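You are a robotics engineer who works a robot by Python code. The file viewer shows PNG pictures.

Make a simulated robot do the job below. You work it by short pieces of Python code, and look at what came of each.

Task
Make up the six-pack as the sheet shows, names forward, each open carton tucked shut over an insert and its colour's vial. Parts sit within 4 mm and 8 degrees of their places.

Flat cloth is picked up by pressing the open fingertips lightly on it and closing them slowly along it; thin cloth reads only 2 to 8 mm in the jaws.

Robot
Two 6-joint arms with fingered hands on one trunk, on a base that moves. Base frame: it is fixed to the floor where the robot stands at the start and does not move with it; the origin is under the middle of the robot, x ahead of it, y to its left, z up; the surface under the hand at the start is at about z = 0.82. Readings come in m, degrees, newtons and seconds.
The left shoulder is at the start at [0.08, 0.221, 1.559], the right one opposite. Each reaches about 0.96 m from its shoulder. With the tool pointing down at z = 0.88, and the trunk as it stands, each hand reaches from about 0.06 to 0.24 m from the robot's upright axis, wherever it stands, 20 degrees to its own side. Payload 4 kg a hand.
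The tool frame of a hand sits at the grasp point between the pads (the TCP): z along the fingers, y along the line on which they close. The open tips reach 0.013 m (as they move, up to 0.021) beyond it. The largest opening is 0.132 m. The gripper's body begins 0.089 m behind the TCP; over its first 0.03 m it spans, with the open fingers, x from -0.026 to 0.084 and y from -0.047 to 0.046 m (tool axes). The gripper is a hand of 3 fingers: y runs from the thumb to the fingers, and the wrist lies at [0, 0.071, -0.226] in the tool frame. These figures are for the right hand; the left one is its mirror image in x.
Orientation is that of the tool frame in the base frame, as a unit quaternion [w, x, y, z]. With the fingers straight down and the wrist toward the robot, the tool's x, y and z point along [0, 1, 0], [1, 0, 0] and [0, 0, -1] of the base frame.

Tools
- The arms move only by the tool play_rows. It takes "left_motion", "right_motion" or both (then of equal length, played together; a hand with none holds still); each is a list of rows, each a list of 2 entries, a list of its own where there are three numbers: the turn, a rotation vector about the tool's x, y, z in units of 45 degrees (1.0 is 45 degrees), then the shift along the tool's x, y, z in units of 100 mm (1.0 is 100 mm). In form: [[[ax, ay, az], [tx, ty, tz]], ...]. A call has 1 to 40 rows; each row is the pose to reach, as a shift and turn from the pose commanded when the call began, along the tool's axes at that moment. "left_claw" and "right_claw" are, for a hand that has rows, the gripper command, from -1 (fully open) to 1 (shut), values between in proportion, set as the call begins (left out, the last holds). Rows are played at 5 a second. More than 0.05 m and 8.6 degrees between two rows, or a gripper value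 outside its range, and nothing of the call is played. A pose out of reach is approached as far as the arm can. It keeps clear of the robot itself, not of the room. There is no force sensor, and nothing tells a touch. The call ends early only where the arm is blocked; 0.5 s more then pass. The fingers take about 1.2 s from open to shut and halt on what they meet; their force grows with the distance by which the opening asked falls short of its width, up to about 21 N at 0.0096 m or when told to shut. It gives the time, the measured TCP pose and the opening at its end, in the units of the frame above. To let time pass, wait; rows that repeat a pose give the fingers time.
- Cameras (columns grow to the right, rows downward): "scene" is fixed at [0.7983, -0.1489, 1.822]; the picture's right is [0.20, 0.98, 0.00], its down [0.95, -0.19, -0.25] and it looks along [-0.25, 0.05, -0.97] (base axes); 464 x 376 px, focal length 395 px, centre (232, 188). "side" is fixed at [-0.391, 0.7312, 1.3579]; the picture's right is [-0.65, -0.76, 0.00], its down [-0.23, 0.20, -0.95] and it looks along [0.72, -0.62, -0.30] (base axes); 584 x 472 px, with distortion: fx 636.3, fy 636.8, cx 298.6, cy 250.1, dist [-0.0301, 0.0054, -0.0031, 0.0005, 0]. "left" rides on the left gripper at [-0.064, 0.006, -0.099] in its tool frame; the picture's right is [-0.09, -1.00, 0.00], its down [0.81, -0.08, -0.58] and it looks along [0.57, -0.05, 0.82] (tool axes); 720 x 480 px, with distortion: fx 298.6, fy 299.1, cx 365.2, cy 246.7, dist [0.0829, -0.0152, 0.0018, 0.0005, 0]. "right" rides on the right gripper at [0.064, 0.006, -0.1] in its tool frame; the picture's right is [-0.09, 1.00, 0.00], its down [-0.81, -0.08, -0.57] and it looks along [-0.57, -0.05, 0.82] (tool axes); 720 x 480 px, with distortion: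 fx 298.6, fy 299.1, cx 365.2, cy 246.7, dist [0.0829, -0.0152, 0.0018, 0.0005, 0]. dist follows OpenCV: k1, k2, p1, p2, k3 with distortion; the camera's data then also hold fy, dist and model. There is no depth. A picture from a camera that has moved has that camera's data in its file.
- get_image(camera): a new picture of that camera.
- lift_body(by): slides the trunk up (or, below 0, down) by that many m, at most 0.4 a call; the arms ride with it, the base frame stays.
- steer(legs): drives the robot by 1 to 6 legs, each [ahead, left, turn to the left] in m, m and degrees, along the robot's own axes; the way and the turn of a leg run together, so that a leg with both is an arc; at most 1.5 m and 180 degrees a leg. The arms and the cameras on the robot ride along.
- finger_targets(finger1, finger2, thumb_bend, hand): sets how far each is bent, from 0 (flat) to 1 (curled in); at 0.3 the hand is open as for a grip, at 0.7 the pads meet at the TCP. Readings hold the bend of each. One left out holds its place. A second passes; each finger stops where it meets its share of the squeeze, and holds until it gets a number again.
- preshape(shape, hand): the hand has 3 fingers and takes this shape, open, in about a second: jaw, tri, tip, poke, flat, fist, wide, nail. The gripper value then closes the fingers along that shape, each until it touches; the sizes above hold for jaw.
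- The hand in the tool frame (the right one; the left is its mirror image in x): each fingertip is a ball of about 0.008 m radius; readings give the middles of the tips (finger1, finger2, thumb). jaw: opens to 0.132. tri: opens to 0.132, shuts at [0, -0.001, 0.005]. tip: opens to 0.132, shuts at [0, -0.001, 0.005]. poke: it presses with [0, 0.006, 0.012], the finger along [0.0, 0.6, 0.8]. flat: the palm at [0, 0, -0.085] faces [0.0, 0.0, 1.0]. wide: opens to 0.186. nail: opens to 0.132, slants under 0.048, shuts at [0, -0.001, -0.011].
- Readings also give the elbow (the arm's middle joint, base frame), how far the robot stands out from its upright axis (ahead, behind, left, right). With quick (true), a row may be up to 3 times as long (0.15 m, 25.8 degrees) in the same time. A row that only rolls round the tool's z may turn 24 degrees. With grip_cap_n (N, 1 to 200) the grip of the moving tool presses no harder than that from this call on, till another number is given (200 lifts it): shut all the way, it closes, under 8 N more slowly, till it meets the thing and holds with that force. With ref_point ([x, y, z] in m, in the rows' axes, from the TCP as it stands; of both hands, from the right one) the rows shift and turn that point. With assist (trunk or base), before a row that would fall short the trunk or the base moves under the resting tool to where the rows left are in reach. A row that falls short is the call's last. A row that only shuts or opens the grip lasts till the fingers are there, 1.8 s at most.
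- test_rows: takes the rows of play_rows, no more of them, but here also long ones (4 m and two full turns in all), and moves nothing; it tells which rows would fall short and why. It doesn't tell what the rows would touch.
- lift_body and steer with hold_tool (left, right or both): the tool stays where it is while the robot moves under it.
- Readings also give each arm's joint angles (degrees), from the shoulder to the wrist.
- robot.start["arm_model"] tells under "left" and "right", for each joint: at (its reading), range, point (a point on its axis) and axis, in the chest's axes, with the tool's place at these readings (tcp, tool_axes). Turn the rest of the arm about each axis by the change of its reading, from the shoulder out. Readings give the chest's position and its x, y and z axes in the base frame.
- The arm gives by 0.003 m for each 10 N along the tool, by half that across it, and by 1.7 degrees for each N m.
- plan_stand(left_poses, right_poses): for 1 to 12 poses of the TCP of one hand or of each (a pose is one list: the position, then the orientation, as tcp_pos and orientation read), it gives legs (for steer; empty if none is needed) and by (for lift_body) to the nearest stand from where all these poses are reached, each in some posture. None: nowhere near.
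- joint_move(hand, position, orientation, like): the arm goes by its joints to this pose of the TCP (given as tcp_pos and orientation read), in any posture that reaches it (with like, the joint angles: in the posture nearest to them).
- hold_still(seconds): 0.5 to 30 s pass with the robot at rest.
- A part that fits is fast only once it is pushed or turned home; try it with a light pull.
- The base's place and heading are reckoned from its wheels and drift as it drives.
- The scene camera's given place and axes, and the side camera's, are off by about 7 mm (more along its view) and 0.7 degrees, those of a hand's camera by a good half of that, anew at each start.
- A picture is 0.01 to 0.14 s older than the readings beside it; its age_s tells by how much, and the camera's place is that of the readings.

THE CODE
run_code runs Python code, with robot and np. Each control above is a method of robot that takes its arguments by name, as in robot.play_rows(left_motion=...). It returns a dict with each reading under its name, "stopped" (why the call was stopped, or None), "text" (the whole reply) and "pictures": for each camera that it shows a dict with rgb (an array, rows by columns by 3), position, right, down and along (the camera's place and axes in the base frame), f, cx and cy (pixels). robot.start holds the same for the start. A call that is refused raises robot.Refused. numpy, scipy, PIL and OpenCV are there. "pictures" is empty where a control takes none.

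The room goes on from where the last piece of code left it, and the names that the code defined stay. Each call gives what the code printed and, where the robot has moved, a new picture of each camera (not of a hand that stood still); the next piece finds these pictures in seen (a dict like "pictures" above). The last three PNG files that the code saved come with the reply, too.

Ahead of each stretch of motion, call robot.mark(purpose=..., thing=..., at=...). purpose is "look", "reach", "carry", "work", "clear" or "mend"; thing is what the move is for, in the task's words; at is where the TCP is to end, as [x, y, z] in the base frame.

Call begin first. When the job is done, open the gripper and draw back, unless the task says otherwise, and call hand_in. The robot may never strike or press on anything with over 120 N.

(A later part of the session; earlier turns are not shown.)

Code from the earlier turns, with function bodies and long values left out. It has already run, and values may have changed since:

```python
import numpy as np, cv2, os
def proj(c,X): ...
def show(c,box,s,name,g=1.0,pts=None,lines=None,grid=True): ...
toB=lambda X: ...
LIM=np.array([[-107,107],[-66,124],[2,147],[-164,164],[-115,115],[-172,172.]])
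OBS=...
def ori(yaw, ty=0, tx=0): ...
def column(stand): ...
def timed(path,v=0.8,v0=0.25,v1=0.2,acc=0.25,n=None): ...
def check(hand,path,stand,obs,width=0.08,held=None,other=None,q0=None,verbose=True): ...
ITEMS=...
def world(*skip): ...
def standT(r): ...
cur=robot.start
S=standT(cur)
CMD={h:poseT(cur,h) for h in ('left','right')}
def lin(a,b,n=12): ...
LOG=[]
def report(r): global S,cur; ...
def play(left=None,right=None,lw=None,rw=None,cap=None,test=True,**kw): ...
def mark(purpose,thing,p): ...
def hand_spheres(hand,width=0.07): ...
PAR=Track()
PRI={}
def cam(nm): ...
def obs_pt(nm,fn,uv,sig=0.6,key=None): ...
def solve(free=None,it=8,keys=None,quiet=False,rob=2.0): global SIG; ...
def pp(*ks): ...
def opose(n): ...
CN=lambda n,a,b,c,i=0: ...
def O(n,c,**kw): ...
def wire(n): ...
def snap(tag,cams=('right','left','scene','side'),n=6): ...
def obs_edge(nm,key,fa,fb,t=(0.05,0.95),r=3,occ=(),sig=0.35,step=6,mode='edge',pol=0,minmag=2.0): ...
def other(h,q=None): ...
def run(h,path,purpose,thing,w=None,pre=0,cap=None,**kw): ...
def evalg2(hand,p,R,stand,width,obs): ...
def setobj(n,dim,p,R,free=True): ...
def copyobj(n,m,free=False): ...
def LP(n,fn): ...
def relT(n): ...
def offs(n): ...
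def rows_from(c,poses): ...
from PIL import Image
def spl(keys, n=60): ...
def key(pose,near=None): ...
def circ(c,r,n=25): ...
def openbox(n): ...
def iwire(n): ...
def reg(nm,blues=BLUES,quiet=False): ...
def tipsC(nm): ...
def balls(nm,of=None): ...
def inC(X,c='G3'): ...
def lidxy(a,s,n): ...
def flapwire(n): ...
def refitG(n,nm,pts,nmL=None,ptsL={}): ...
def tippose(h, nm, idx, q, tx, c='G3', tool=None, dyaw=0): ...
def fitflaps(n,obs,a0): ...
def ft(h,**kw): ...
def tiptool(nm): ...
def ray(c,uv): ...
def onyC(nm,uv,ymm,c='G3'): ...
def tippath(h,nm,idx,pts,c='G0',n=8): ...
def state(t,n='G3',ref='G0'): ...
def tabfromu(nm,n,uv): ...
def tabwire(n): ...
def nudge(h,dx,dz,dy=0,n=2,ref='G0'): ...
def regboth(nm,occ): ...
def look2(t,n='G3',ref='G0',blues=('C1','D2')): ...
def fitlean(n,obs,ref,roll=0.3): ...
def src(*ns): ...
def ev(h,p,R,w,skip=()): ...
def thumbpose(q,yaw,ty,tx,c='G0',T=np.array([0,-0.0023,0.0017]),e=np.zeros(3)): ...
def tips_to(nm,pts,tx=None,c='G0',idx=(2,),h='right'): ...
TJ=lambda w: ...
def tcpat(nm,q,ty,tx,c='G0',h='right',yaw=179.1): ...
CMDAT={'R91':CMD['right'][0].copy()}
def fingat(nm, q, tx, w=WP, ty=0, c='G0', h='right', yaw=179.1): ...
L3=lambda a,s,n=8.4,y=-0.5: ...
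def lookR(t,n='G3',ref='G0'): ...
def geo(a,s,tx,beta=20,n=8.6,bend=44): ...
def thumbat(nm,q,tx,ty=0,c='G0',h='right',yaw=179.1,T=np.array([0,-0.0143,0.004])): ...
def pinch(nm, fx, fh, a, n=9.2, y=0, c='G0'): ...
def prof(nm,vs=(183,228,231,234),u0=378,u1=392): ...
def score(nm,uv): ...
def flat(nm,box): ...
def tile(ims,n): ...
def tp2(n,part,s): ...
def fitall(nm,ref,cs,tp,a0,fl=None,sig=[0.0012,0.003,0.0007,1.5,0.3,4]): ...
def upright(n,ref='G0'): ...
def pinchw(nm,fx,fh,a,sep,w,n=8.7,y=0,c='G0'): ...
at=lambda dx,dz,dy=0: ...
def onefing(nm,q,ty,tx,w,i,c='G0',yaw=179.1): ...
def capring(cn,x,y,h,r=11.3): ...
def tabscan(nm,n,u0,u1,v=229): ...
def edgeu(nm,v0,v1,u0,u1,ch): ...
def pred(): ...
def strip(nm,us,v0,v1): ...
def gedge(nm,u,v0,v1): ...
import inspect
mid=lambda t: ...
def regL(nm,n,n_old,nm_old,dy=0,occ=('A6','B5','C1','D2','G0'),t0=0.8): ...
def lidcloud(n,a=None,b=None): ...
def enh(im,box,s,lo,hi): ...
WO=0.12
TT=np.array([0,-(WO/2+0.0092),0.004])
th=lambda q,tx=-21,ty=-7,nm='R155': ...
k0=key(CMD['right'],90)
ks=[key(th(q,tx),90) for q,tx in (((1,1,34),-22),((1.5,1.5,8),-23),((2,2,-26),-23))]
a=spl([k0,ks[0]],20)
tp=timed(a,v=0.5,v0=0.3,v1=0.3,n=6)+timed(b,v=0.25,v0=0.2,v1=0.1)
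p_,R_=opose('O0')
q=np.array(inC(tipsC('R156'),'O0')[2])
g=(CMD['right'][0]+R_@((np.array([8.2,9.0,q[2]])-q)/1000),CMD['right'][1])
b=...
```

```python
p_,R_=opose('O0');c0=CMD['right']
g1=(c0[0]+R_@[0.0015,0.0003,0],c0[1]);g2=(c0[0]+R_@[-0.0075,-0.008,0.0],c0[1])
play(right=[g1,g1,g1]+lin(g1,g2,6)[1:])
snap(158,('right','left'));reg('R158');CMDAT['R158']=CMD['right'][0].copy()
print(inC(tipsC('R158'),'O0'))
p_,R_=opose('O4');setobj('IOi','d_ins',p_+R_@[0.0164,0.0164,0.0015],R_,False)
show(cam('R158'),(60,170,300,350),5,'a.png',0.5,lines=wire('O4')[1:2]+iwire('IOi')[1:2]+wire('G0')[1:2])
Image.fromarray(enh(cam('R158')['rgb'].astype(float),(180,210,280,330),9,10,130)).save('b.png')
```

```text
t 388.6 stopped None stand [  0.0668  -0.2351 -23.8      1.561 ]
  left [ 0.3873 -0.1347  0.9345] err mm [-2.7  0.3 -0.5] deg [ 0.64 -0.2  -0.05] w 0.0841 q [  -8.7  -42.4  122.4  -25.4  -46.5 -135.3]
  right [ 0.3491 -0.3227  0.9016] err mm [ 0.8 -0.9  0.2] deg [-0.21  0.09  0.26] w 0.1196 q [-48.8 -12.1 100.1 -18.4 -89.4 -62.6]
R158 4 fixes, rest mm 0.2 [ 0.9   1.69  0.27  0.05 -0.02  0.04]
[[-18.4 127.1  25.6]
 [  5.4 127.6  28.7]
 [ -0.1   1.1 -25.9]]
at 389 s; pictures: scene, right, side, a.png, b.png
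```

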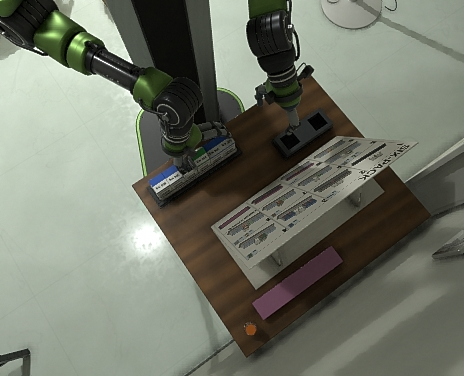

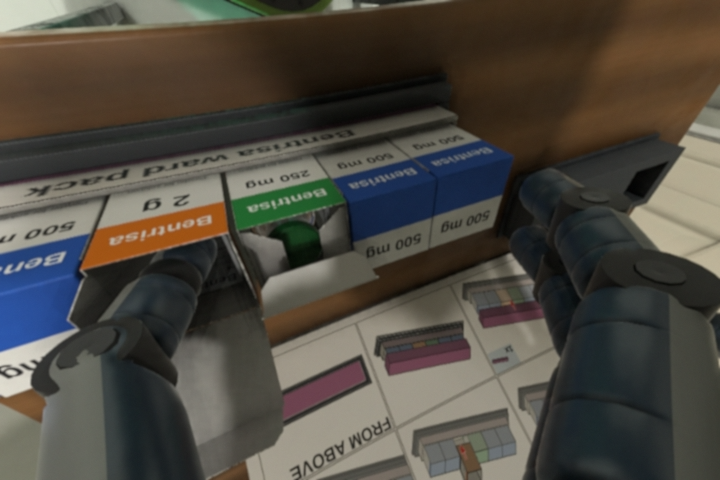

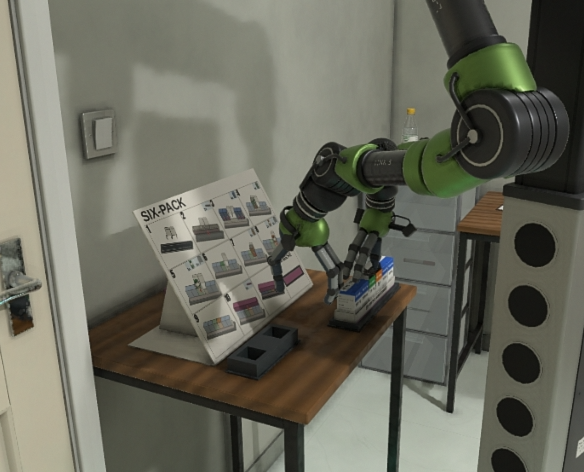

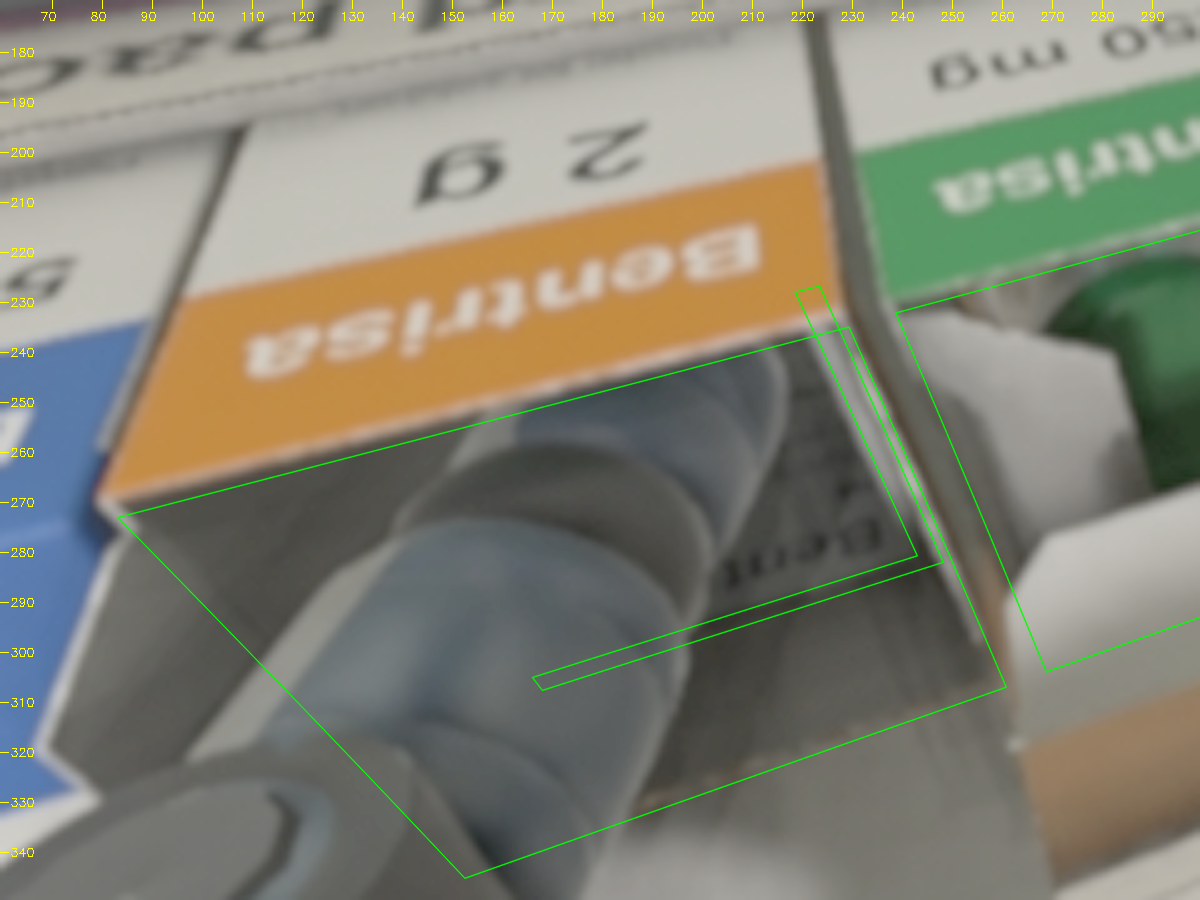

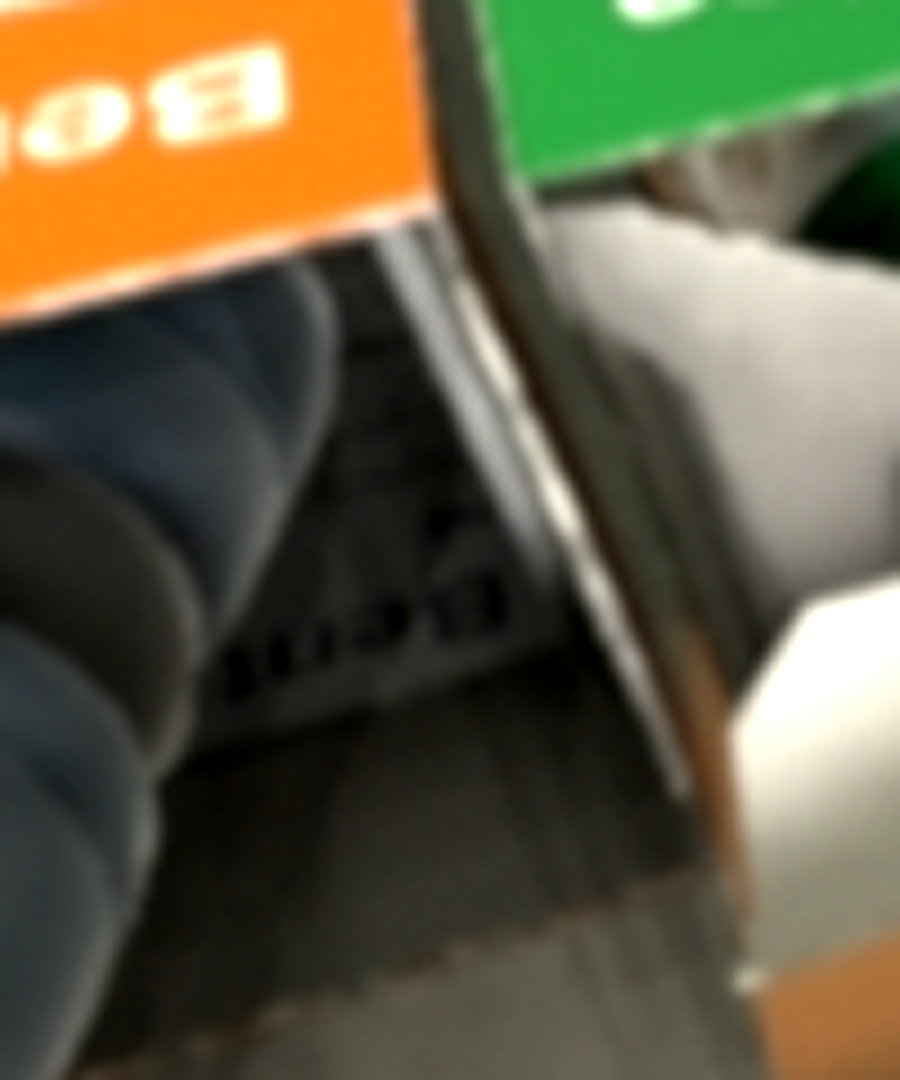

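```python
PRI['o_O4'][0][:]=PAR['o_O4'];PRI['o_O4'][1][:]=[0.002,0.002,1e-8,1.5,1e-8,1e-8]
for rr_ in (5,2,1.5):
    for b in (-1,1): obs_edge('R158',('O4','v',-1,b),CN('O4',-1,b,0),CN('O4',-1,b,1),r=rr_,t=(0.45,0.97),step=4)
    O('O4',(-1,1,1),R158=(228.3,231.5));O('O4',(-1,-1,1),R158=(78.8,268.5))
    solve(free=['o_O4'],keys=lambda k:k[0]=='R158' and (k[1]=='O4' or k[1][0]=='O4'),quiet=rr_>1.6)
print(offs('O4')*1000,PAR['o_O4']);ITEMS.update(openbox('O4'))
print(S,type(S))
print({k:[np.round(x,3).tolist() for x in v[:2]] for k,v in {**OBS,'lid':ITEMS['lid'],'ov':ITEMS['ov']}.items()})
```

```text
cost 8 blocks 4 bad []
[ -1.1339 -20.4411   3.0784] [ 0.3501 -0.3851  0.0083 -1.8738  0.      0.    ]
(np.float64(0.06677178904717924), np.float64(-0.23511194820221065), -23.799999999999997, np.float64(1.561)) <class 'tuple'>
{'sheet': [[0.574, -0.21, 0.955], [0.002, 0.21, 0.151]], 'strutL': [[0.63, -0.099, 0.912], [0.032, 0.003, 0.105]], 'strutR': [[0.63, -0.325, 0.912], [0.032, 0.003, 0.105]], 'wall': [[0.922, -0.1, 1.2], [0.1, 2.0, 1.2]], 'switch': [[0.822, -0.12, 1.192], [0.02, 0.043, 0.044]], 'frame': [[0.785, 0.6, 1.0], [0.1, 0.53, 1.1]], 'table': [[0.547, -0.234, 0.8], [0.259, 0.293, 0.02]], 'handle': [[0.65, 0.26, 1.03], [0.04, 0.09, 0.05]], 'lid': [[0.737, -0.329, 0.835], [0.023, 0.12, 0.014]], 'ov': [[0.754, -0.484, 0.85], [0.014, 0.014, 0.03]]}
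at 389 s; pictures: none, as the robot has not moved
```

```python
def SZ(z,dx=0,dy=0,dth=0): return (S[0]+dx,S[1]+dy,S[2]+dth,z)
def limm(q): return float(np.minimum(q-LIM[:,0],LIM[:,1]-q).min())
def evs(h,p,R,st,w,skip=()):
    d,near,q=evalg2(h,np.array(p),R,st,w,{k:v for k,v in {**world(),'col':column(st)}.items() if k not in skip});return d,near,q
ov=np.array([0.7537,-0.4837,0.879])
for z in (1.46,1.42,1.38,1.34,1.30):
    out=[]
    for yaw in range(-180,180,15):
        for ty in (-8,0,8):
            d,near,q=evs('right',ov,ori(yaw,ty),SZ(z),0.04,('ov',))
            if q is not None and limm(q)>3 and q[2]>18: out.append((round(float(d),3),yaw,ty,q.tolist(),near))
    out.sort(key=lambda x:-x[0]);print(z,len(out))
    for o in out[:7]: print('  ',o)
```

```text
1.46 4
   (0.011, -150, 8, [-22.0, 50.0, 22.0, 25.0, -36.0, 129.0], {'sheet': (0.028, 25), 'wall': (0.011, 21), 'lid': (0.031, 24)})
   (0.009, 150, -8, [-23.0, 49.0, 22.0, -23.0, -35.0, -133.0], {'sheet': (0.009, 25), 'wall': (0.01, 21), 'lid': (0.02, 19)})
   (0.004, -165, 8, [-24.0, 50.0, 21.0, 7.0, -31.0, 157.0], {'sheet': (0.009, 25), 'wall': (0.004, 21), 'lid': (0.031, 19)})
   (0.004, 165, -8, [-21.0, 50.0, 20.0, -4.0, -31.0, -162.0], {'sheet': (0.028, 25), 'wall': (0.004, 21), 'lid': (0.023, 19)})
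1.42 14
   (0.011, -150, 8, [-22.0, 44.0, 40.0, 20.0, -48.0, 136.0], {'sheet': (0.027, 25), 'wall': (0.011, 21), 'lid': (0.031, 24)})
   (0.01, -135, 8, [-20.0, 46.0, 36.0, 31.0, -53.0, 116.0], {'wall': (0.01, 7), 'lid': (0.026, 24)})
   (0.01, 150, -8, [-23.0, 44.0, 40.0, -18.0, -47.0, -140.0], {'sheet': (0.01, 25), 'wall': (0.01, 21), 'lid': (0.02, 19)})
   (0.007, -150, 0, [-19.0, 50.0, 28.0, 29.0, -48.0, 132.0], {'wall': (0.007, 21), 'lid': (0.03, 24)})
   (0.004, -165, 8, [-24.0, 44.0, 40.0, 5.0, -44.0, 159.0], {'sheet': (0.009, 25), 'wall': (0.004, 21), 'lid': (0.031, 19)})
   (0.004, 165, -8, [-21.0, 44.0, 40.0, -3.0, -43.0, -163.0], {'sheet': (0.028, 25), 'wall': (0.004, 21), 'lid': (0.023, 19)})
   (0.002, -165, 0, [-21.0, 47.0, 35.0, 16.0, -45.0, 154.0], {'wall': (0.002, 21), 'lid': (0.031, 19)})
1.38 20
   (0.011, -150, 8, [-22.0, 42.0, 50.0, 18.0, -55.0, 140.0], {'sheet': (0.026, 25), 'wall': (0.011, 21), 'lid': (0.031, 24)})
   (0.01, -135, 8, [-20.0, 44.0, 47.0, 28.0, -61.0, 121.0], {'wall': (0.01, 7), 'lid': (0.026, 24)})
   (0.01, 150, -8, [-23.0, 42.0, 50.0, -16.0, -54.0, -143.0], {'sheet': (0.01, 25), 'wall': (0.01, 21), 'lid': (0.02, 19)})
   (0.007, -150, 0, [-19.0, 47.0, 42.0, 26.0, -57.0, 137.0], {'wall': (0.007, 21), 'lid': (0.03, 24)})
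   (0.004, -165, 8, [-24.0, 42.0, 50.0, 5.0, -52.0, 160.0], {'sheet': (0.009, 25), 'wall': (0.004, 21), 'lid': (0.031, 19)})
   (0.004, 165, -8, [-21.0, 42.0, 49.0, -3.0, -52.0, -164.0], {'sheet': (0.028, 25), 'wall': (0.004, 21), 'lid': (0.023, 19)})
   (0.003, -150, -8, [-17.0, 54.0, 27.0, 34.0, -56.0, 133.0], {'wall': (0.003, 21), 'lid': (0.03, 24)})
1.34 26
   (0.011, -150, 8, [-22.0, 42.0, 57.0, 16.0, -62.0, 142.0], {'sheet': (0.026, 25), 'wall': (0.011, 21), 'lid': (0.031, 24)})
   (0.01, -135, 8, [-20.0, 43.0, 54.0, 27.0, -67.0, 124.0], {'wall': (0.01, 7), 'lid': (0.026, 24)})
   (0.01, 150, -8, [-23.0, 42.0, 57.0, -15.0, -61.0, -145.0], {'sheet': (0.01, 25), 'wall': (0.01, 21), 'lid': (0.02, 19)})
   (0.007, -150, 0, [-19.0, 46.0, 50.0, 24.0, -63.0, 141.0], {'wall': (0.007, 21), 'lid': (0.03, 24)})
   (0.004, -165, 8, [-24.0, 42.0, 57.0, 4.0, -59.0, 161.0], {'sheet': (0.008, 25), 'wall': (0.004, 21), 'lid': (0.031, 19)})
   (0.004, 165, -8, [-21.0, 42.0, 56.0, -2.0, -58.0, -164.0], {'sheet': (0.028, 25), 'wall': (0.004, 21), 'lid': (0.023, 19)})
   (0.003, -150, -8, [-17.0, 51.0, 39.0, 31.0, -64.0, 139.0], {'wall': (0.003, 21), 'lid': (0.03, 24)})
1.3 29
   (0.011, -150, 8, [-22.0, 43.0, 62.0, 16.0, -67.0, 144.0], {'sheet': (0.026, 25), 'wall': (0.011, 21), 'lid': (0.031, 24)})
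   (0.01, -135, 8, [-20.0, 44.0, 60.0, 26.0, -72.0, 127.0], {'wall': (0.01, 7), 'lid': (0.026, 24)})
   (0.01, 150, -8, [-23.0, 43.0, 62.0, -14.0, -67.0, -147.0], {'sheet': (0.011, 25), 'wall': (0.01, 21), 'lid': (0.02, 19)})
   (0.007, -150, 0, [-19.0, 46.0, 55.0, 23.0, -69.0, 144.0], {'wall': (0.007, 21), 'lid': (0.03, 24)})
   (0.004, -165, 8, [-24.0, 43.0, 62.0, 4.0, -65.0, 161.0], {'sheet': (0.008, 25), 'wall': (0.004, 21), 'lid': (0.031, 19)})
   (0.004, 165, -8, [-21.0, 43.0, 62.0, -2.0, -64.0, -164.0], {'sheet': (0.028, 25), 'wall': (0.004, 21), 'lid': (0.023, 19)})
   (0.003, -150, -8, [-17.0, 51.0, 47.0, 30.0, -70.0, 143.0], {'wall': (0.003, 21), 'lid': (0.03, 24)})
at 389 s; pictures: none, as the robot has not moved
```

```python
st=SZ(1.43);out=[]
for yaw in list(range(-170,-95,10))+list(range(110,170,10)):
    for ty in (-15,-12,-8,8,12,15):
        for tx in (-5,0,5,9):
            d,near,q=evs('right',ov,ori(yaw,ty,tx),st,0.036,('ov',))
            if q is not None and limm(q)>3 and q[2]>18: out.append((round(float(d),3),yaw,ty,tx,q.tolist(),near))
out.sort(key=lambda x:-x[0])
for o in out[:14]: print('  ',o)
sk=('O4_body','O4_flaps','O4_lid','G3_body','G3_lid','B5','T','A6','D2','C1')
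for z in (1.46,1.42,1.38):
    print(z)
    for nm_,p,R in (('close',(0.335,-0.385,0.905),ori(179,0,22)),('close',(0.335,-0.385,0.905),ori(179,0,10)),('tab',(0.42,-0.385,0.945),ori(179,0,0)),('green',(0.33,-0.345,0.91),ori(179,0,15)),('flaps90',(0.351,-0.385,0.913),ori(89,-3)),('flaps-90',(0.351,-0.385,0.913),ori(-91,0)),('vial-135',(0.35,-0.387,0.92),ori(-135,10,5)),('vial-135hi',(0.35,-0.387,0.98),ori(-135,10,5)),('vial135',(0.35,-0.387,0.92),ori(135,10,5)),('vial180',(0.35,-0.387,0.92),ori(180,10,5))):
        print('  ',nm_,evs('right',p,R,SZ(z),0.03,sk)[1:])
```

```text
(0.028, -140, 15, 9, [-20.0, 35.0, 51.0, 34.0, -45.0, 114.0], {'wall': (0.028, 23), 'lid': (0.03, 24)})
   (0.027, -140, 12, 9, [-19.0, 37.0, 48.0, 36.0, -47.0, 114.0], {'wall': (0.027, 23), 'lid': (0.03, 24)})
   (0.027, -130, 15, 9, [-18.0, 37.0, 47.0, 42.0, -52.0, 100.0], {'wall': (0.028, 7), 'lid': (0.027, 24)})
   (0.025, -140, 8, 9, [-18.0, 39.0, 44.0, 39.0, -49.0, 114.0], {'wall': (0.025, 21), 'lid': (0.03, 24)})
   (0.025, -140, 15, 5, [-21.0, 37.0, 48.0, 28.0, -46.0, 118.0], {'sheet': (0.025, 25), 'wall': (0.026, 21), 'lid': (0.029, 24)})
   (0.024, -140, 12, 5, [-20.0, 39.0, 45.0, 31.0, -48.0, 118.0], {'sheet': (0.035, 25), 'wall': (0.024, 21), 'lid': (0.029, 24)})
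   (0.024, -130, 15, 5, [-19.0, 38.0, 46.0, 37.0, -52.0, 105.0], {'wall': (0.024, 7), 'lid': (0.026, 24)})
   (0.023, -130, 12, 9, [-17.0, 39.0, 44.0, 44.0, -53.0, 101.0], {'wall': (0.023, 7), 'lid': (0.027, 24)})
   (0.022, -150, 12, 9, [-21.0, 35.0, 51.0, 26.0, -42.0, 129.0], {'sheet': (0.024, 25), 'wall': (0.022, 21), 'lid': (0.033, 24)})
   (0.021, -140, 8, 5, [-19.0, 42.0, 41.0, 34.0, -49.0, 117.0], {'wall': (0.021, 7), 'lid': (0.029, 24)})
   (0.021, -120, 15, 9, [-16.0, 40.0, 42.0, 48.0, -58.0, 88.0], {'wall': (0.021, 7), 'lid': (0.025, 24)})
   (0.019, -150, 8, 9, [-20.0, 37.0, 48.0, 30.0, -43.0, 128.0], {'wall': (0.019, 21), 'lid': (0.033, 24)})
   (0.019, -140, 12, 0, [-22.0, 42.0, 40.0, 25.0, -48.0, 123.0], {'sheet': (0.025, 25), 'wall': (0.019, 7), 'lid': (0.027, 24)})
   (0.019, -130, 12, 5, [-19.0, 41.0, 42.0, 38.0, -53.0, 105.0], {'wall': (0.019, 7), 'lid': (0.026, 24)})
1.46
   close ({}, array([ -57.,  -35.,  124.,  -47.,  -43., -124.]))
   close ({}, array([ -50.,  -30.,  126.,  -26.,  -53., -145.]))
   tab ({}, array([ -40.,  -10.,  120.,  -11.,  -73., -163.]))
   green ({}, array([ -64.,  -29.,  125.,  -40.,  -56., -128.]))
   flaps90 ({}, array([ -52.,   -8.,  113.,  -41., -118.,  -76.]))
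   flaps-90 ({}, array([-26., -13., 118.,  40., -99., 103.]))
   vial-135 ({}, array([-36., -27., 127.,  19., -59., 140.]))
   vial-135hi ({}, array([-36., -25., 136.,  17., -69., 143.]))
   vial135 ({}, array([ -57.,  -10.,  115.,  -46.,  -99., -116.]))
   vial180 ({}, array([ -54.,  -22.,  124.,  -30.,  -67., -151.]))
1.42
   close ({}, array([ -57.,  -36.,  131.,  -42.,  -47., -130.]))
   close ({}, array([ -50.,  -29.,  132.,  -24.,  -59., -149.]))
   tab ({}, array([ -40.,   -8.,  126.,  -11.,  -80., -165.]))
   green ({}, array([ -64.,  -29.,  131.,  -37.,  -61., -133.]))
   flaps90 ({}, array([ -52.,   -7.,  119.,  -44., -123.,  -81.]))
   flaps-90 ({}, array([ -26.,  -11.,  123.,   41., -105.,  107.]))
   vial-135 ({}, array([-36., -26., 133.,  18., -66., 142.]))
   vial-135hi ({}, array([-36., -22., 142.,  17., -77., 146.]))
   vial135 ({}, array([ -57.,   -9.,  120.,  -47., -104., -121.]))
   vial180 ({}, array([ -54.,  -21.,  130.,  -29.,  -74., -155.]))
1.38
   close ({}, array([ -57.,  -35.,  137.,  -39.,  -52., -136.]))
   close ({}, array([ -50.,  -28.,  138.,  -23.,  -66., -152.]))
   tab ({}, array([ -40.,   -5.,  130.,  -11.,  -87., -166.]))
   green ({}, array([ -64.,  -28.,  137.,  -35.,  -67., -138.]))
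   flaps90 ({}, array([ -52.,   -4.,  124.,  -47., -128.,  -87.]))
   flaps-90 ({}, array([ -26.,   -9.,  128.,   43., -110.,  112.]))
   vial-135 ({}, array([-36., -24., 139.,  17., -73., 145.]))
   vial-135hi ({}, array([-36., -18., 146.,  16., -85., 148.]))
   vial135 ({}, array([ -57.,   -7.,  125.,  -49., -109., -126.]))
   vial180 ({}, array([ -54.,  -19.,  136.,  -28.,  -80., -159.]))
at 389 s; pictures: none, as the robot has not moved
```

```python
P_,r_=hand_spheres('right',0.036);print([(i,P_[i].round(3).tolist(),float(r_[i])) for i in range(len(r_))])
for z in (1.47,):
    st=SZ(z);out=[]
    for yaw in range(110,181,5):
        for ty in (-22,-18,-15,-12,-8,-4):
            for tx in (-10,-5,0,5,9):
                d,near,q=evs('right',ov,ori(yaw,ty,tx),st,0.034,('ov',))
                if q is not None and limm(q)>3 and q[2]>15: out.append((round(float(d),3),yaw,ty,tx,q.tolist(),near))
    out.sort(key=lambda x:-x[0])
    for o in out[:16]: print('  ',o)
```

```text
[(0, [0.0, 0.071, -0.226], 0.041), (1, [0.0, 0.048, -0.198], 0.041), (2, [0.0, 0.026, -0.172], 0.037), (3, [0.0, 0.008, -0.145], 0.038), (4, [0.0, 0.0, -0.118], 0.04), (5, [0.0, -0.022, -0.105], 0.028), (6, [-0.03, 0.02, -0.125], 0.02), (7, [0.068, 0.006, -0.106], 0.019), (8, [0.045, 0.006, -0.112], 0.012), (9, [0.062, 0.012, -0.135], 0.012), (10, [0.012, 0.036, -0.075], 0.012), (11, [0.012, 0.048, -0.053], 0.014), (12, [0.012, 0.044, -0.035], 0.011), (13, [0.012, 0.04, -0.017], 0.011), (14, [0.012, 0.026, 0.005], 0.008), (15, [-0.012, 0.036, -0.075], 0.012), (16, [-0.012, 0.048, -0.053], 0.014), (17, [-0.012, 0.044, -0.035], 0.011), (18, [-0.012, 0.04, -0.017], 0.011), (19, [-0.012, 0.026, 0.005], 0.008), (20, [0.0, -0.036, -0.075], 0.012), (21, [0.0, -0.048, -0.053], 0.014), (22, [0.0, -0.044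, -0.035], 0.011), (23, [0.0, -0.04, -0.017], 0.011), (24, [0.0, -0.026, 0.005], 0.008)]
   (0.025, 130, -22, -10, [-19.0, 49.0, 20.0, -13.0, -34.0, -120.0], {'wall': (0.025, 21), 'lid': (0.025, 14)})
   (0.024, 125, -22, -10, [-20.0, 47.0, 25.0, -18.0, -38.0, -112.0], {'wall': (0.029, 21), 'lid': (0.024, 14)})
   (0.024, 130, -22, -5, [-21.0, 42.0, 32.0, -20.0, -38.0, -114.0], {'sheet': (0.026, 25), 'wall': (0.029, 21), 'lid': (0.024, 14)})
   (0.024, 135, -22, -5, [-20.0, 43.0, 30.0, -15.0, -35.0, -123.0], {'sheet': (0.034, 25), 'wall': (0.024, 21), 'lid': (0.025, 19)})
   (0.023, 120, -22, -10, [-21.0, 45.0, 27.0, -22.0, -41.0, -105.0], {'sheet': (0.028, 25), 'wall': (0.033, 23), 'lid': (0.023, 14)})
   (0.023, 140, -22, 0, [-21.0, 40.0, 37.0, -16.0, -34.0, -125.0], {'sheet': (0.028, 25), 'wall': (0.024, 21), 'lid': (0.023, 19)})
   (0.022, 135, -18, -5, [-21.0, 48.0, 23.0, -20.0, -36.0, -119.0], {'sheet': (0.026, 25), 'wall': (0.022, 21), 'lid': (0.024, 19)})
   (0.021, 145, -22, 5, [-21.0, 36.0, 41.0, -17.0, -31.0, -128.0], {'sheet': (0.024, 25), 'wall': (0.025, 23), 'lid': (0.021, 19)})
   (0.021, 150, -22, 5, [-20.0, 37.0, 40.0, -8.0, -29.0, -139.0], {'sheet': (0.034, 25), 'wall': (0.022, 21), 'lid': (0.021, 19)})
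   (0.02, 115, -22, -10, [-22.0, 45.0, 29.0, -25.0, -44.0, -98.0], {'sheet': (0.02, 25), 'lid': (0.022, 14)})
   (0.02, 140, -22, -5, [-19.0, 45.0, 27.0, -9.0, -33.0, -132.0], {'wall': (0.02, 21), 'lid': (0.025, 19)})
   (0.02, 145, -22, 0, [-20.0, 41.0, 35.0, -9.0, -32.0, -135.0], {'wall': (0.02, 21), 'lid': (0.023, 19)})
   (0.02, 150, -22, 9, [-21.0, 34.0, 44.0, -15.0, -27.0, -133.0], {'sheet': (0.026, 25), 'wall': (0.024, 23), 'lid': (0.02, 19)})
   (0.02, 150, -18, 5, [-21.0, 39.0, 38.0, -15.0, -31.0, -136.0], {'sheet': (0.022, 25), 'wall': (0.02, 21), 'lid': (0.021, 19)})
   (0.02, 155, -22, 9, [-20.0, 35.0, 43.0, -5.0, -26.0, -146.0], {'wall': (0.022, 23), 'lid': (0.02, 19)})
   (0.02, 155, -18, 9, [-21.0, 36.0, 42.0, -12.0, -28.0, -142.0], {'sheet': (0.024, 25), 'wall': (0.021, 21), 'lid': (0.02, 19)})
at 389 s; pictures: none, as the robot has not moved
```

```python
print(PAR['d_vial'],PAR['d_tray'],PAR['wall'])
for z in (1.48,1.46,1.44):
    st=SZ(z);out=[]
    for yaw in range(130,170,5):
        for ty in (-15,-12):
            for tx in (-5,0,4,8):
                d,near,q=evs('right',ov,ori(yaw,ty,tx),st,0.034,('ov',))
                if q is not None and limm(q)>3 and q[2]>15: out.append((round(float(d),3),yaw,ty,tx,q.tolist(),near))
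    out.sort(key=lambda x:-x[0]);print('vial',z)
    for o in out[:4]: print('  ',o)
    out=[]
    for s in (0.0,0.03,0.05,0.07):
        for ty in (-20,-27,-35,-42):
            for tx in (-10,-5,0,5):
                p=np.array([0.737-s*0.023,-0.328-s,0.843])
                d,near,q=evs('right',p,ori(178.7,ty,tx),st,0.06,('lid','table'))
                if q is not None and limm(q)>3 and q[2]>15 and d>0.008: out.append((round(float(d),3),s,ty,tx,q.tolist(),near))
    out.sort(key=lambda x:-x[0]);print('lid',z)
    for o in out[:8]: print('  ',o)
```

```text
[0.0146 0.0113 0.0584] [0.0451 0.2389 0.0272] [0.0029]
vial 1.48
   (0.017, 145, -15, 0, [-22.0, 48.0, 20.0, -22.0, -29.0, -126.0], {'sheet': (0.018, 25), 'wall': (0.017, 21), 'lid': (0.022, 19)})
   (0.016, 155, -15, 8, [-22.0, 39.0, 36.0, -17.0, -27.0, -139.0], {'sheet': (0.016, 25), 'wall': (0.019, 21), 'lid': (0.019, 19)})
   (0.016, 160, -15, 8, [-21.0, 39.0, 35.0, -7.0, -25.0, -152.0], {'sheet': (0.026, 25), 'wall': (0.016, 21), 'lid': (0.02, 19)})
   (0.015, 150, -15, 4, [-22.0, 42.0, 30.0, -19.0, -29.0, -133.0], {'sheet': (0.015, 25), 'wall': (0.018, 21), 'lid': (0.02, 19)})
lid 1.48
vial 1.46
   (0.02, 135, -15, -5, [-22.0, 49.0, 23.0, -22.0, -39.0, -119.0], {'sheet': (0.022, 25), 'wall': (0.02, 21), 'lid': (0.023, 19)})
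   (0.017, 145, -15, 0, [-22.0, 43.0, 33.0, -18.0, -37.0, -131.0], {'sheet': (0.018, 25), 'wall': (0.017, 21), 'lid': (0.022, 19)})
   (0.016, 140, -15, -5, [-21.0, 50.0, 22.0, -18.0, -36.0, -127.0], {'sheet': (0.028, 25), 'wall': (0.016, 21), 'lid': (0.023, 19)})
   (0.016, 155, -15, 8, [-22.0, 37.0, 43.0, -14.0, -32.0, -142.0], {'sheet': (0.016, 25), 'wall': (0.019, 21), 'lid': (0.019, 19)})
lid 1.46
vial 1.44
   (0.02, 135, -15, -5, [-22.0, 45.0, 34.0, -19.0, -46.0, -123.0], {'sheet': (0.022, 25), 'wall': (0.02, 21), 'lid': (0.023, 19)})
   (0.018, 135, -12, -5, [-23.0, 48.0, 28.0, -22.0, -46.0, -121.0], {'sheet': (0.019, 25), 'wall': (0.018, 21), 'lid': (0.022, 19)})
   (0.017, 145, -15, 0, [-22.0, 41.0, 41.0, -16.0, -42.0, -134.0], {'sheet': (0.018, 25), 'wall': (0.017, 21), 'lid': (0.022, 19)})
   (0.016, 130, -15, -5, [-23.0, 45.0, 34.0, -23.0, -48.0, -116.0], {'sheet': (0.016, 25), 'wall': (0.024, 21), 'lid': (0.023, 19)})
lid 1.44
   (0.015, 0.07, -27, 5, [-21.0, 42.0, 28.0, 43.0, -30.0, 160.0], {'sheet': (0.025, 25), 'wall': (0.023, 21), 'ov': (0.015, 7)})
at 389 s; pictures: none, as the robot has not moved
```

```python
sk=('O4_body','O4_flaps','O4_lid','G3_body','G3_lid','B5','T','A6','D2','C1','jig')
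def lidposes(s,ty,tx):
    return (np.array([0.737-s*0.023,-0.328-s,0.843]),ori(178.7,ty,tx)),(np.array([0.3516-s*0.016,-0.3647-s,0.893]),ori(179.1,ty,tx))
res=[]
for dx,dy in ((0,0),(0.05,0),(0.1,0),(0,-0.1),(0.05,-0.1),(0.1,-0.1),(0,-0.2),(0.05,-0.2),(0.1,-0.2)):
    best=[]
    for z in (1.52,1.48,1.44,1.40):
        st=SZ(z,dx,dy)
        for s in (0.04,0.07):
            for ty in (-15,-22,-30,-38):
                for tx in (-5,0,5):
                    a,b=lidposes(s,ty,tx)
                    d,near,q=evs('right',*a,st,0.06,('lid','table','ov'))
                    if q is None or limm(q)<3 or q[2]<18 or d<0.012: continue
                    d2,near2,q2=evs('right',*b,st,0.06,sk)
                    if q2 is None or limm(q2)<3 or d2<0.012 or abs(q[5]-q2[5])>150: continue
                    best.append((round(float(min(d,d2)),3),z,s,ty,tx,q.astype(int).tolist(),q2.astype(int).tolist()))
    best.sort(key=lambda x:(-round(x[0],2),x[2],-x[3]));print(dx,dy,len(best))
    for o in best[:4]: print('   ',o)
```

```text
0 0 3
    (0.023, 1.44, 0.07, -30, 5, [-20, 44, 24, 51, -30, 154], [-4, -26, 121, 40, -61, 165])
    (0.018, 1.4, 0.07, -38, 0, [-18, 48, 20, 56, -39, 153], [1, -21, 123, 46, -75, 169])
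    (0.023, 1.4, 0.07, -38, 5, [-18, 40, 36, 52, -38, 160], [2, -24, 124, 48, -69, 167])
0.05 0 14
    (0.017, 1.48, 0.04, -30, 0, [-23, 37, 30, 46, -32, 159], [-9, -31, 119, 39, -57, 164])
    (0.02, 1.48, 0.04, -38, 5, [-21, 35, 30, 65, -31, 146], [0, -32, 116, 53, -57, 154])
    (0.018, 1.44, 0.04, -38, 0, [-20, 34, 41, 50, -41, 162], [-1, -30, 122, 47, -67, 163])
    (0.02, 1.44, 0.04, -38, 5, [-21, 29, 48, 50, -37, 164], [0, -33, 123, 50, -61, 160])
0.1 0 8
    (0.017, 1.52, 0.04, -30, 0, [-23, 28, 40, 46, -32, 159], [-4, -37, 115, 46, -53, 151])
    (0.013, 1.52, 0.04, -30, -5, [-22, 33, 30, 47, -34, 157], [-5, -34, 114, 42, -58, 156])
    (0.013, 1.48, 0.04, -30, -5, [-22, 27, 48, 37, -43, 169], [-5, -36, 122, 40, -63, 161])
    (0.013, 1.48, 0.04, -38, -5, [-20, 30, 41, 51, -44, 160], [4, -33, 118, 49, -70, 154])
0 -0.1 0
0.05 -0.1 1
    (0.013, 1.4, 0.04, -30, 0, [-33, 31, 55, 23, -42, -169], [-40, -31, 132, 12, -54, -154])
0.1 -0.1 10
    (0.02, 1.4, 0.04, -38, 5, [-32, 18, 72, 30, -40, -169], [-40, -44, 134, 20, -37, -157])
    (0.018, 1.4, 0.07, -30, 0, [-31, 21, 71, 23, -49, -169], [-34, -41, 137, 19, -51, -164])
    (0.023, 1.4, 0.07, -30, 5, [-31, 17, 75, 21, -44, -167], [-38, -45, 137, 14, -42, -158])
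    (0.018, 1.52, 0.07, -38, 0, [-28, 31, 30, 64, -28, 150], [-22, -37, 112, 49, -39, 165])
0 -0.2 1
    (0.023, 1.4, 0.07, -30, 5, [-39, 45, 29, 20, -24, -165], [-55, -21, 125, -6, -52, -134])
0.05 -0.2 14
    (0.018, 1.4, 0.04, -38, 0, [-40, 36, 43, 29, -32, -166], [-59, -26, 126, 0, -48, -129])
    (0.02, 1.4, 0.04, -38, 5, [-41, 32, 49, 23, -28, -160], [-64, -28, 127, -11, -44, -119])
    (0.018, 1.44, 0.07, -30, 0, [-40, 38, 36, 22, -28, -167], [-59, -26, 123, -5, -49, -132])
    (0.023, 1.44, 0.07, -30, 5, [-41, 34, 43, 16, -26, -160], [-63, -28, 123, -15, -44, -122])
0.1 -0.2 28
    (0.018, 1.44, 0.04, -38, 0, [-42, 27, 52, 28, -30, -165], [-69, -32, 123, -12, -39, -114])
    (0.02, 1.44, 0.04, -38, 5, [-43, 24, 56, 22, -26, -159], [-75, -34, 123, -27, -38, -99])
    (0.018, 1.4, 0.04, -38, 0, [-42, 25, 62, 23, -38, -158], [-69, -32, 130, -10, -46, -116])
    (0.02, 1.4, 0.04, -38, 5, [-43, 22, 65, 18, -33, -153], [-75, -34, 130, -24, -44, -103])
at 389 s; pictures: none, as the robot has not moved
```

```python
for z in (1.46,1.41):
    for p,o in (((0.39,-0.135,0.935),(179,3)),((0.37,-0.17,0.92),(179,0)),((0.39,-0.15,0.905),(179,0)),((0.39,-0.15,0.905),(179,-8))): print(z,p,evs('left',p,ori(*o),SZ(z),0.085)[1:])
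# the vial from the last front views
for nm,uv in (('R155',(299,459.3)),('R151',(310.5,425.2))):
    print(nm,proj(cam(nm),ov),uv)
print(proj(cam('S155'),ov));show(cam('S155'),(230,310,270,350),20,'a.png',0.8,pts=[ov])
RV=ori(143,-14,-1)
off=np.array([0,0.0022,0.0])   # vial axis in the tool frame, at the balls' height
gV=(ov+[0,0,-0.0052]-RV@[0,0.0022,0.0046],RV);print(gV[0],evs('right',*gV,SZ(1.46),0.04,('ov',)))
preV=(gV[0]+[-0.002,-0.003,0.034],RV);print(evs('right',*preV,SZ(1.46),0.04))
hi=(preV[0]+[0,0,0.101],RV)
k0=key(CMD['right'],90);kh=key(hi,140)
out1=key(thumbat('R158',(0,0,5),-23,-7,c='O0',yaw=88.6,T=TT),90);out2=key(thumbat('R158',(-1,-2,45),-21,-7,c='O0',yaw=88.6,T=TT),90)
path=spl([k0,out1,out2,[0.375,-0.385,1.012,98,-10,-14],[0.47,-0.51,1.03,120,-13,-6],[0.62,-0.56,1.025,137,-14,-2],[0.72,-0.525,1.018,143,-14,-1],kh],n=120)
check('right',path,S,world('O4_body','O4_flaps','O4_lid'),0.06,other=other('right'))
tp=timed(path,v=0.9,v0=0.15,v1=0.15,acc=0.2);print(len(tp));print(robot.test_rows(right_motion=rows_from(CMD['right'],tp))['text'])
for p,R in tp[:7]: print(np.round(key((p,R),90),3))
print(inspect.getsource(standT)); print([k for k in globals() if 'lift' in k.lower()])
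```

```text
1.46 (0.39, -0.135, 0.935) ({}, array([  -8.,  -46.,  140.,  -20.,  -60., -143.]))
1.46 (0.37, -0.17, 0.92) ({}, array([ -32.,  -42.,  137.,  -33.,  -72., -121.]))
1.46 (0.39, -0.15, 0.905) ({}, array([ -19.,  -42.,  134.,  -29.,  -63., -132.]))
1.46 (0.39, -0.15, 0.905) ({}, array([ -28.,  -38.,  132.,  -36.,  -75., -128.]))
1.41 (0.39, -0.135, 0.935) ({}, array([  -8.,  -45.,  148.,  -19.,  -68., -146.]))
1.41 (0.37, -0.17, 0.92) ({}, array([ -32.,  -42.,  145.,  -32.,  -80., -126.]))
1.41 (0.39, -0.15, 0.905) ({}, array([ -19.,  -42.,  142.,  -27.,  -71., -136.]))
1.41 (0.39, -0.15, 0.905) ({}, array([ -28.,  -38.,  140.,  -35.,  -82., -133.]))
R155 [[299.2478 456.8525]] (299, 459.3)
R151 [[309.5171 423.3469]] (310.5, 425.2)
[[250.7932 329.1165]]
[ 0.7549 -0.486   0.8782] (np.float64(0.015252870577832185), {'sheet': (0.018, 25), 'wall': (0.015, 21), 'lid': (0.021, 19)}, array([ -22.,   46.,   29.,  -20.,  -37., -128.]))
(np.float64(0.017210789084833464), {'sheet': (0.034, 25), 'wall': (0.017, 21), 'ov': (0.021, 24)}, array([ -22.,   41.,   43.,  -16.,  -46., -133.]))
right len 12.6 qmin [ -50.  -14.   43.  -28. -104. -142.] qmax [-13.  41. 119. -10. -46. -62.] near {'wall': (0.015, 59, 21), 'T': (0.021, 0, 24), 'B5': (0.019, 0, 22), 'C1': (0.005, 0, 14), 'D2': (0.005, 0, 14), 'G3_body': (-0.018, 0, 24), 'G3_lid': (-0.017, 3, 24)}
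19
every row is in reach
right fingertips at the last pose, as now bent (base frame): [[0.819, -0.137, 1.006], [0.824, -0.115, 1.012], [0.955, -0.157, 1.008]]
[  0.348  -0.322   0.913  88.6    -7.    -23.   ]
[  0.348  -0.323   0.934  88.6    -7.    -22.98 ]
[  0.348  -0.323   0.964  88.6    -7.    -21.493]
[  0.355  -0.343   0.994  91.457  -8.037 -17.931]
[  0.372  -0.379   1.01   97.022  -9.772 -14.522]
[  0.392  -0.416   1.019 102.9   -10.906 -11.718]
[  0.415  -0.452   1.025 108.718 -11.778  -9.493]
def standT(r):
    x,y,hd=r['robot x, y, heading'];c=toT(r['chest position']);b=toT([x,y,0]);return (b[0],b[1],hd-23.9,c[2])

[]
at 389 s; pictures: scene, side, a.png
```

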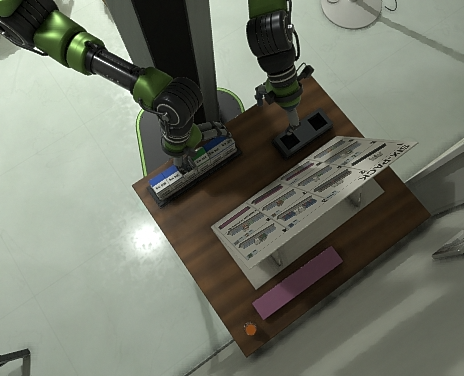

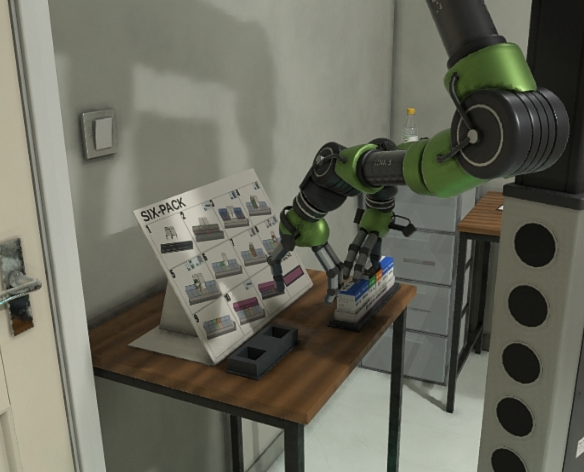

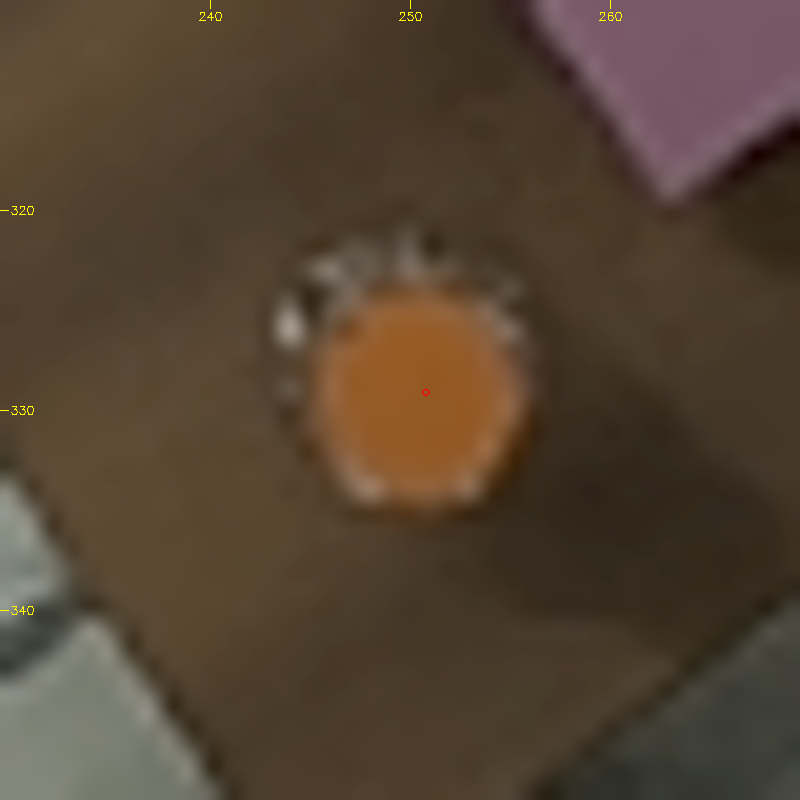

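```python
preV=(gV[0]+[-0.012,-0.004,0.036],RV);hi=(preV[0]+[0,0,0.101],RV);kh=key(hi,140)
p1=spl([k0,out1,out2,[0.365,-0.36,1.005,94,-9,-16]],n=40)
check('right',p1,S,world('O4_body','O4_flaps','O4_lid'),0.12,other=other('right'))
mark('clear','insert',p1[-1][0])
play(right=timed(p1,v=0.7,v0=0.15,v1=0.5,acc=0.15))
p2=spl([key(CMD['right'],90),[0.47,-0.50,1.03,118,-13,-7],[0.61,-0.555,1.025,136,-14,-2],[0.705,-0.525,1.018,143,-14,-1],kh],n=100)
check('right',p2,S,world(),0.05,other=other('right'))
run('right',p2,'reach','orange vial',w=0.04,v=0.9,v0=0.5,v1=0.15)
robot.mark(purpose='reach',thing='orange vial',at=[round(float(x),4) for x in toB(gV[0])])
z0=S[3];r=robot.lift_body(by=-0.101,hold_tool='left');LOG.append(r)
dz=r['chest position'][2]-z0;CMD['right']=(CMD['right'][0]+[0,0,dz],CMD['right'][1]);report(r);print(dz)
snap(159)
show(cam('R159'),(220,60,520,360),3.6,'a.png',0.7,lines=[circ(ov,0.0113),circ([ov[0],ov[1],0.821],0.0146)]+balls('R159'))
```

```text
right len 2.5 qmin [ -50.  -14.  101.  -26. -104.  -76.] qmax [-46. -13. 117. -18. -89. -62.] near {'jig': (0.029, 0, 24), 'T': (0.009, 0, 24), 'B5': (0.007, 0, 23), 'C1': (0.017, 0, 14), 'D2': (0.03, 0, 14), 'G3_body': (0.009, 0, 24), 'G3_lid': (0.011, 12, 24)}
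t 390.2 stopped None stand [  0.0668  -0.2351 -23.8      1.561 ]
  left [ 0.3875 -0.1348  0.9344] err mm [-2.5  0.2 -0.6] deg [ 0.64 -0.2  -0.05] w 0.0841 q [  -8.7  -42.4  122.4  -25.4  -46.5 -135.3]
  right [ 0.3644 -0.3625  1.0046] err mm [-0.6 -2.5 -0.4] deg [ 0.05 -0.06  0.28] w 0.1196 q [ -45.6  -11.9  117.2  -26.2 -102.8  -77.3]
right len 9.7 qmin [ -46.  -13.   48.  -27. -103. -142.] qmax [-14.  38. 119. -11. -49. -76.] near {'wall': (0.026, 59, 21)}
t 394.3 stopped None stand [  0.0668  -0.2351 -23.8      1.5589]
  left [ 0.3889 -0.1336  0.9344] err mm [-1.1  1.4 -0.6] deg [ 0.68 -0.04 -0.06] w 0.0841 q [  -8.5  -42.5  122.5  -25.3  -46.4 -135.5]
  right [ 0.7428 -0.4905  1.0116] err mm [-0.1 -0.5 -3.6] deg [-0.04 -0.12 -0.04] w 0.0399 q [ -21.8   39.2   47.3  -16.1  -47.7 -133.5]
t 397.2 stopped None stand [  0.0668  -0.2351 -23.8      1.5136]
  left [ 0.3882 -0.1344  0.9368] err mm [-1.8  0.6  1.8] deg [ 0.52 -0.   -0.06] w 0.0841 q [  -8.3  -44.2  131.1  -22.8  -52.5 -139.3]
  right [ 0.741  -0.4899  0.9537] err mm [ -1.8   0.  -16.2] deg [-0.05 -0.96 -0.06] w 0.0399 q [ -21.9   38.9   45.1  -17.   -44.8 -132.2]
-0.045299999999999896
at 397 s; pictures: scene, right, side, a.png
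```

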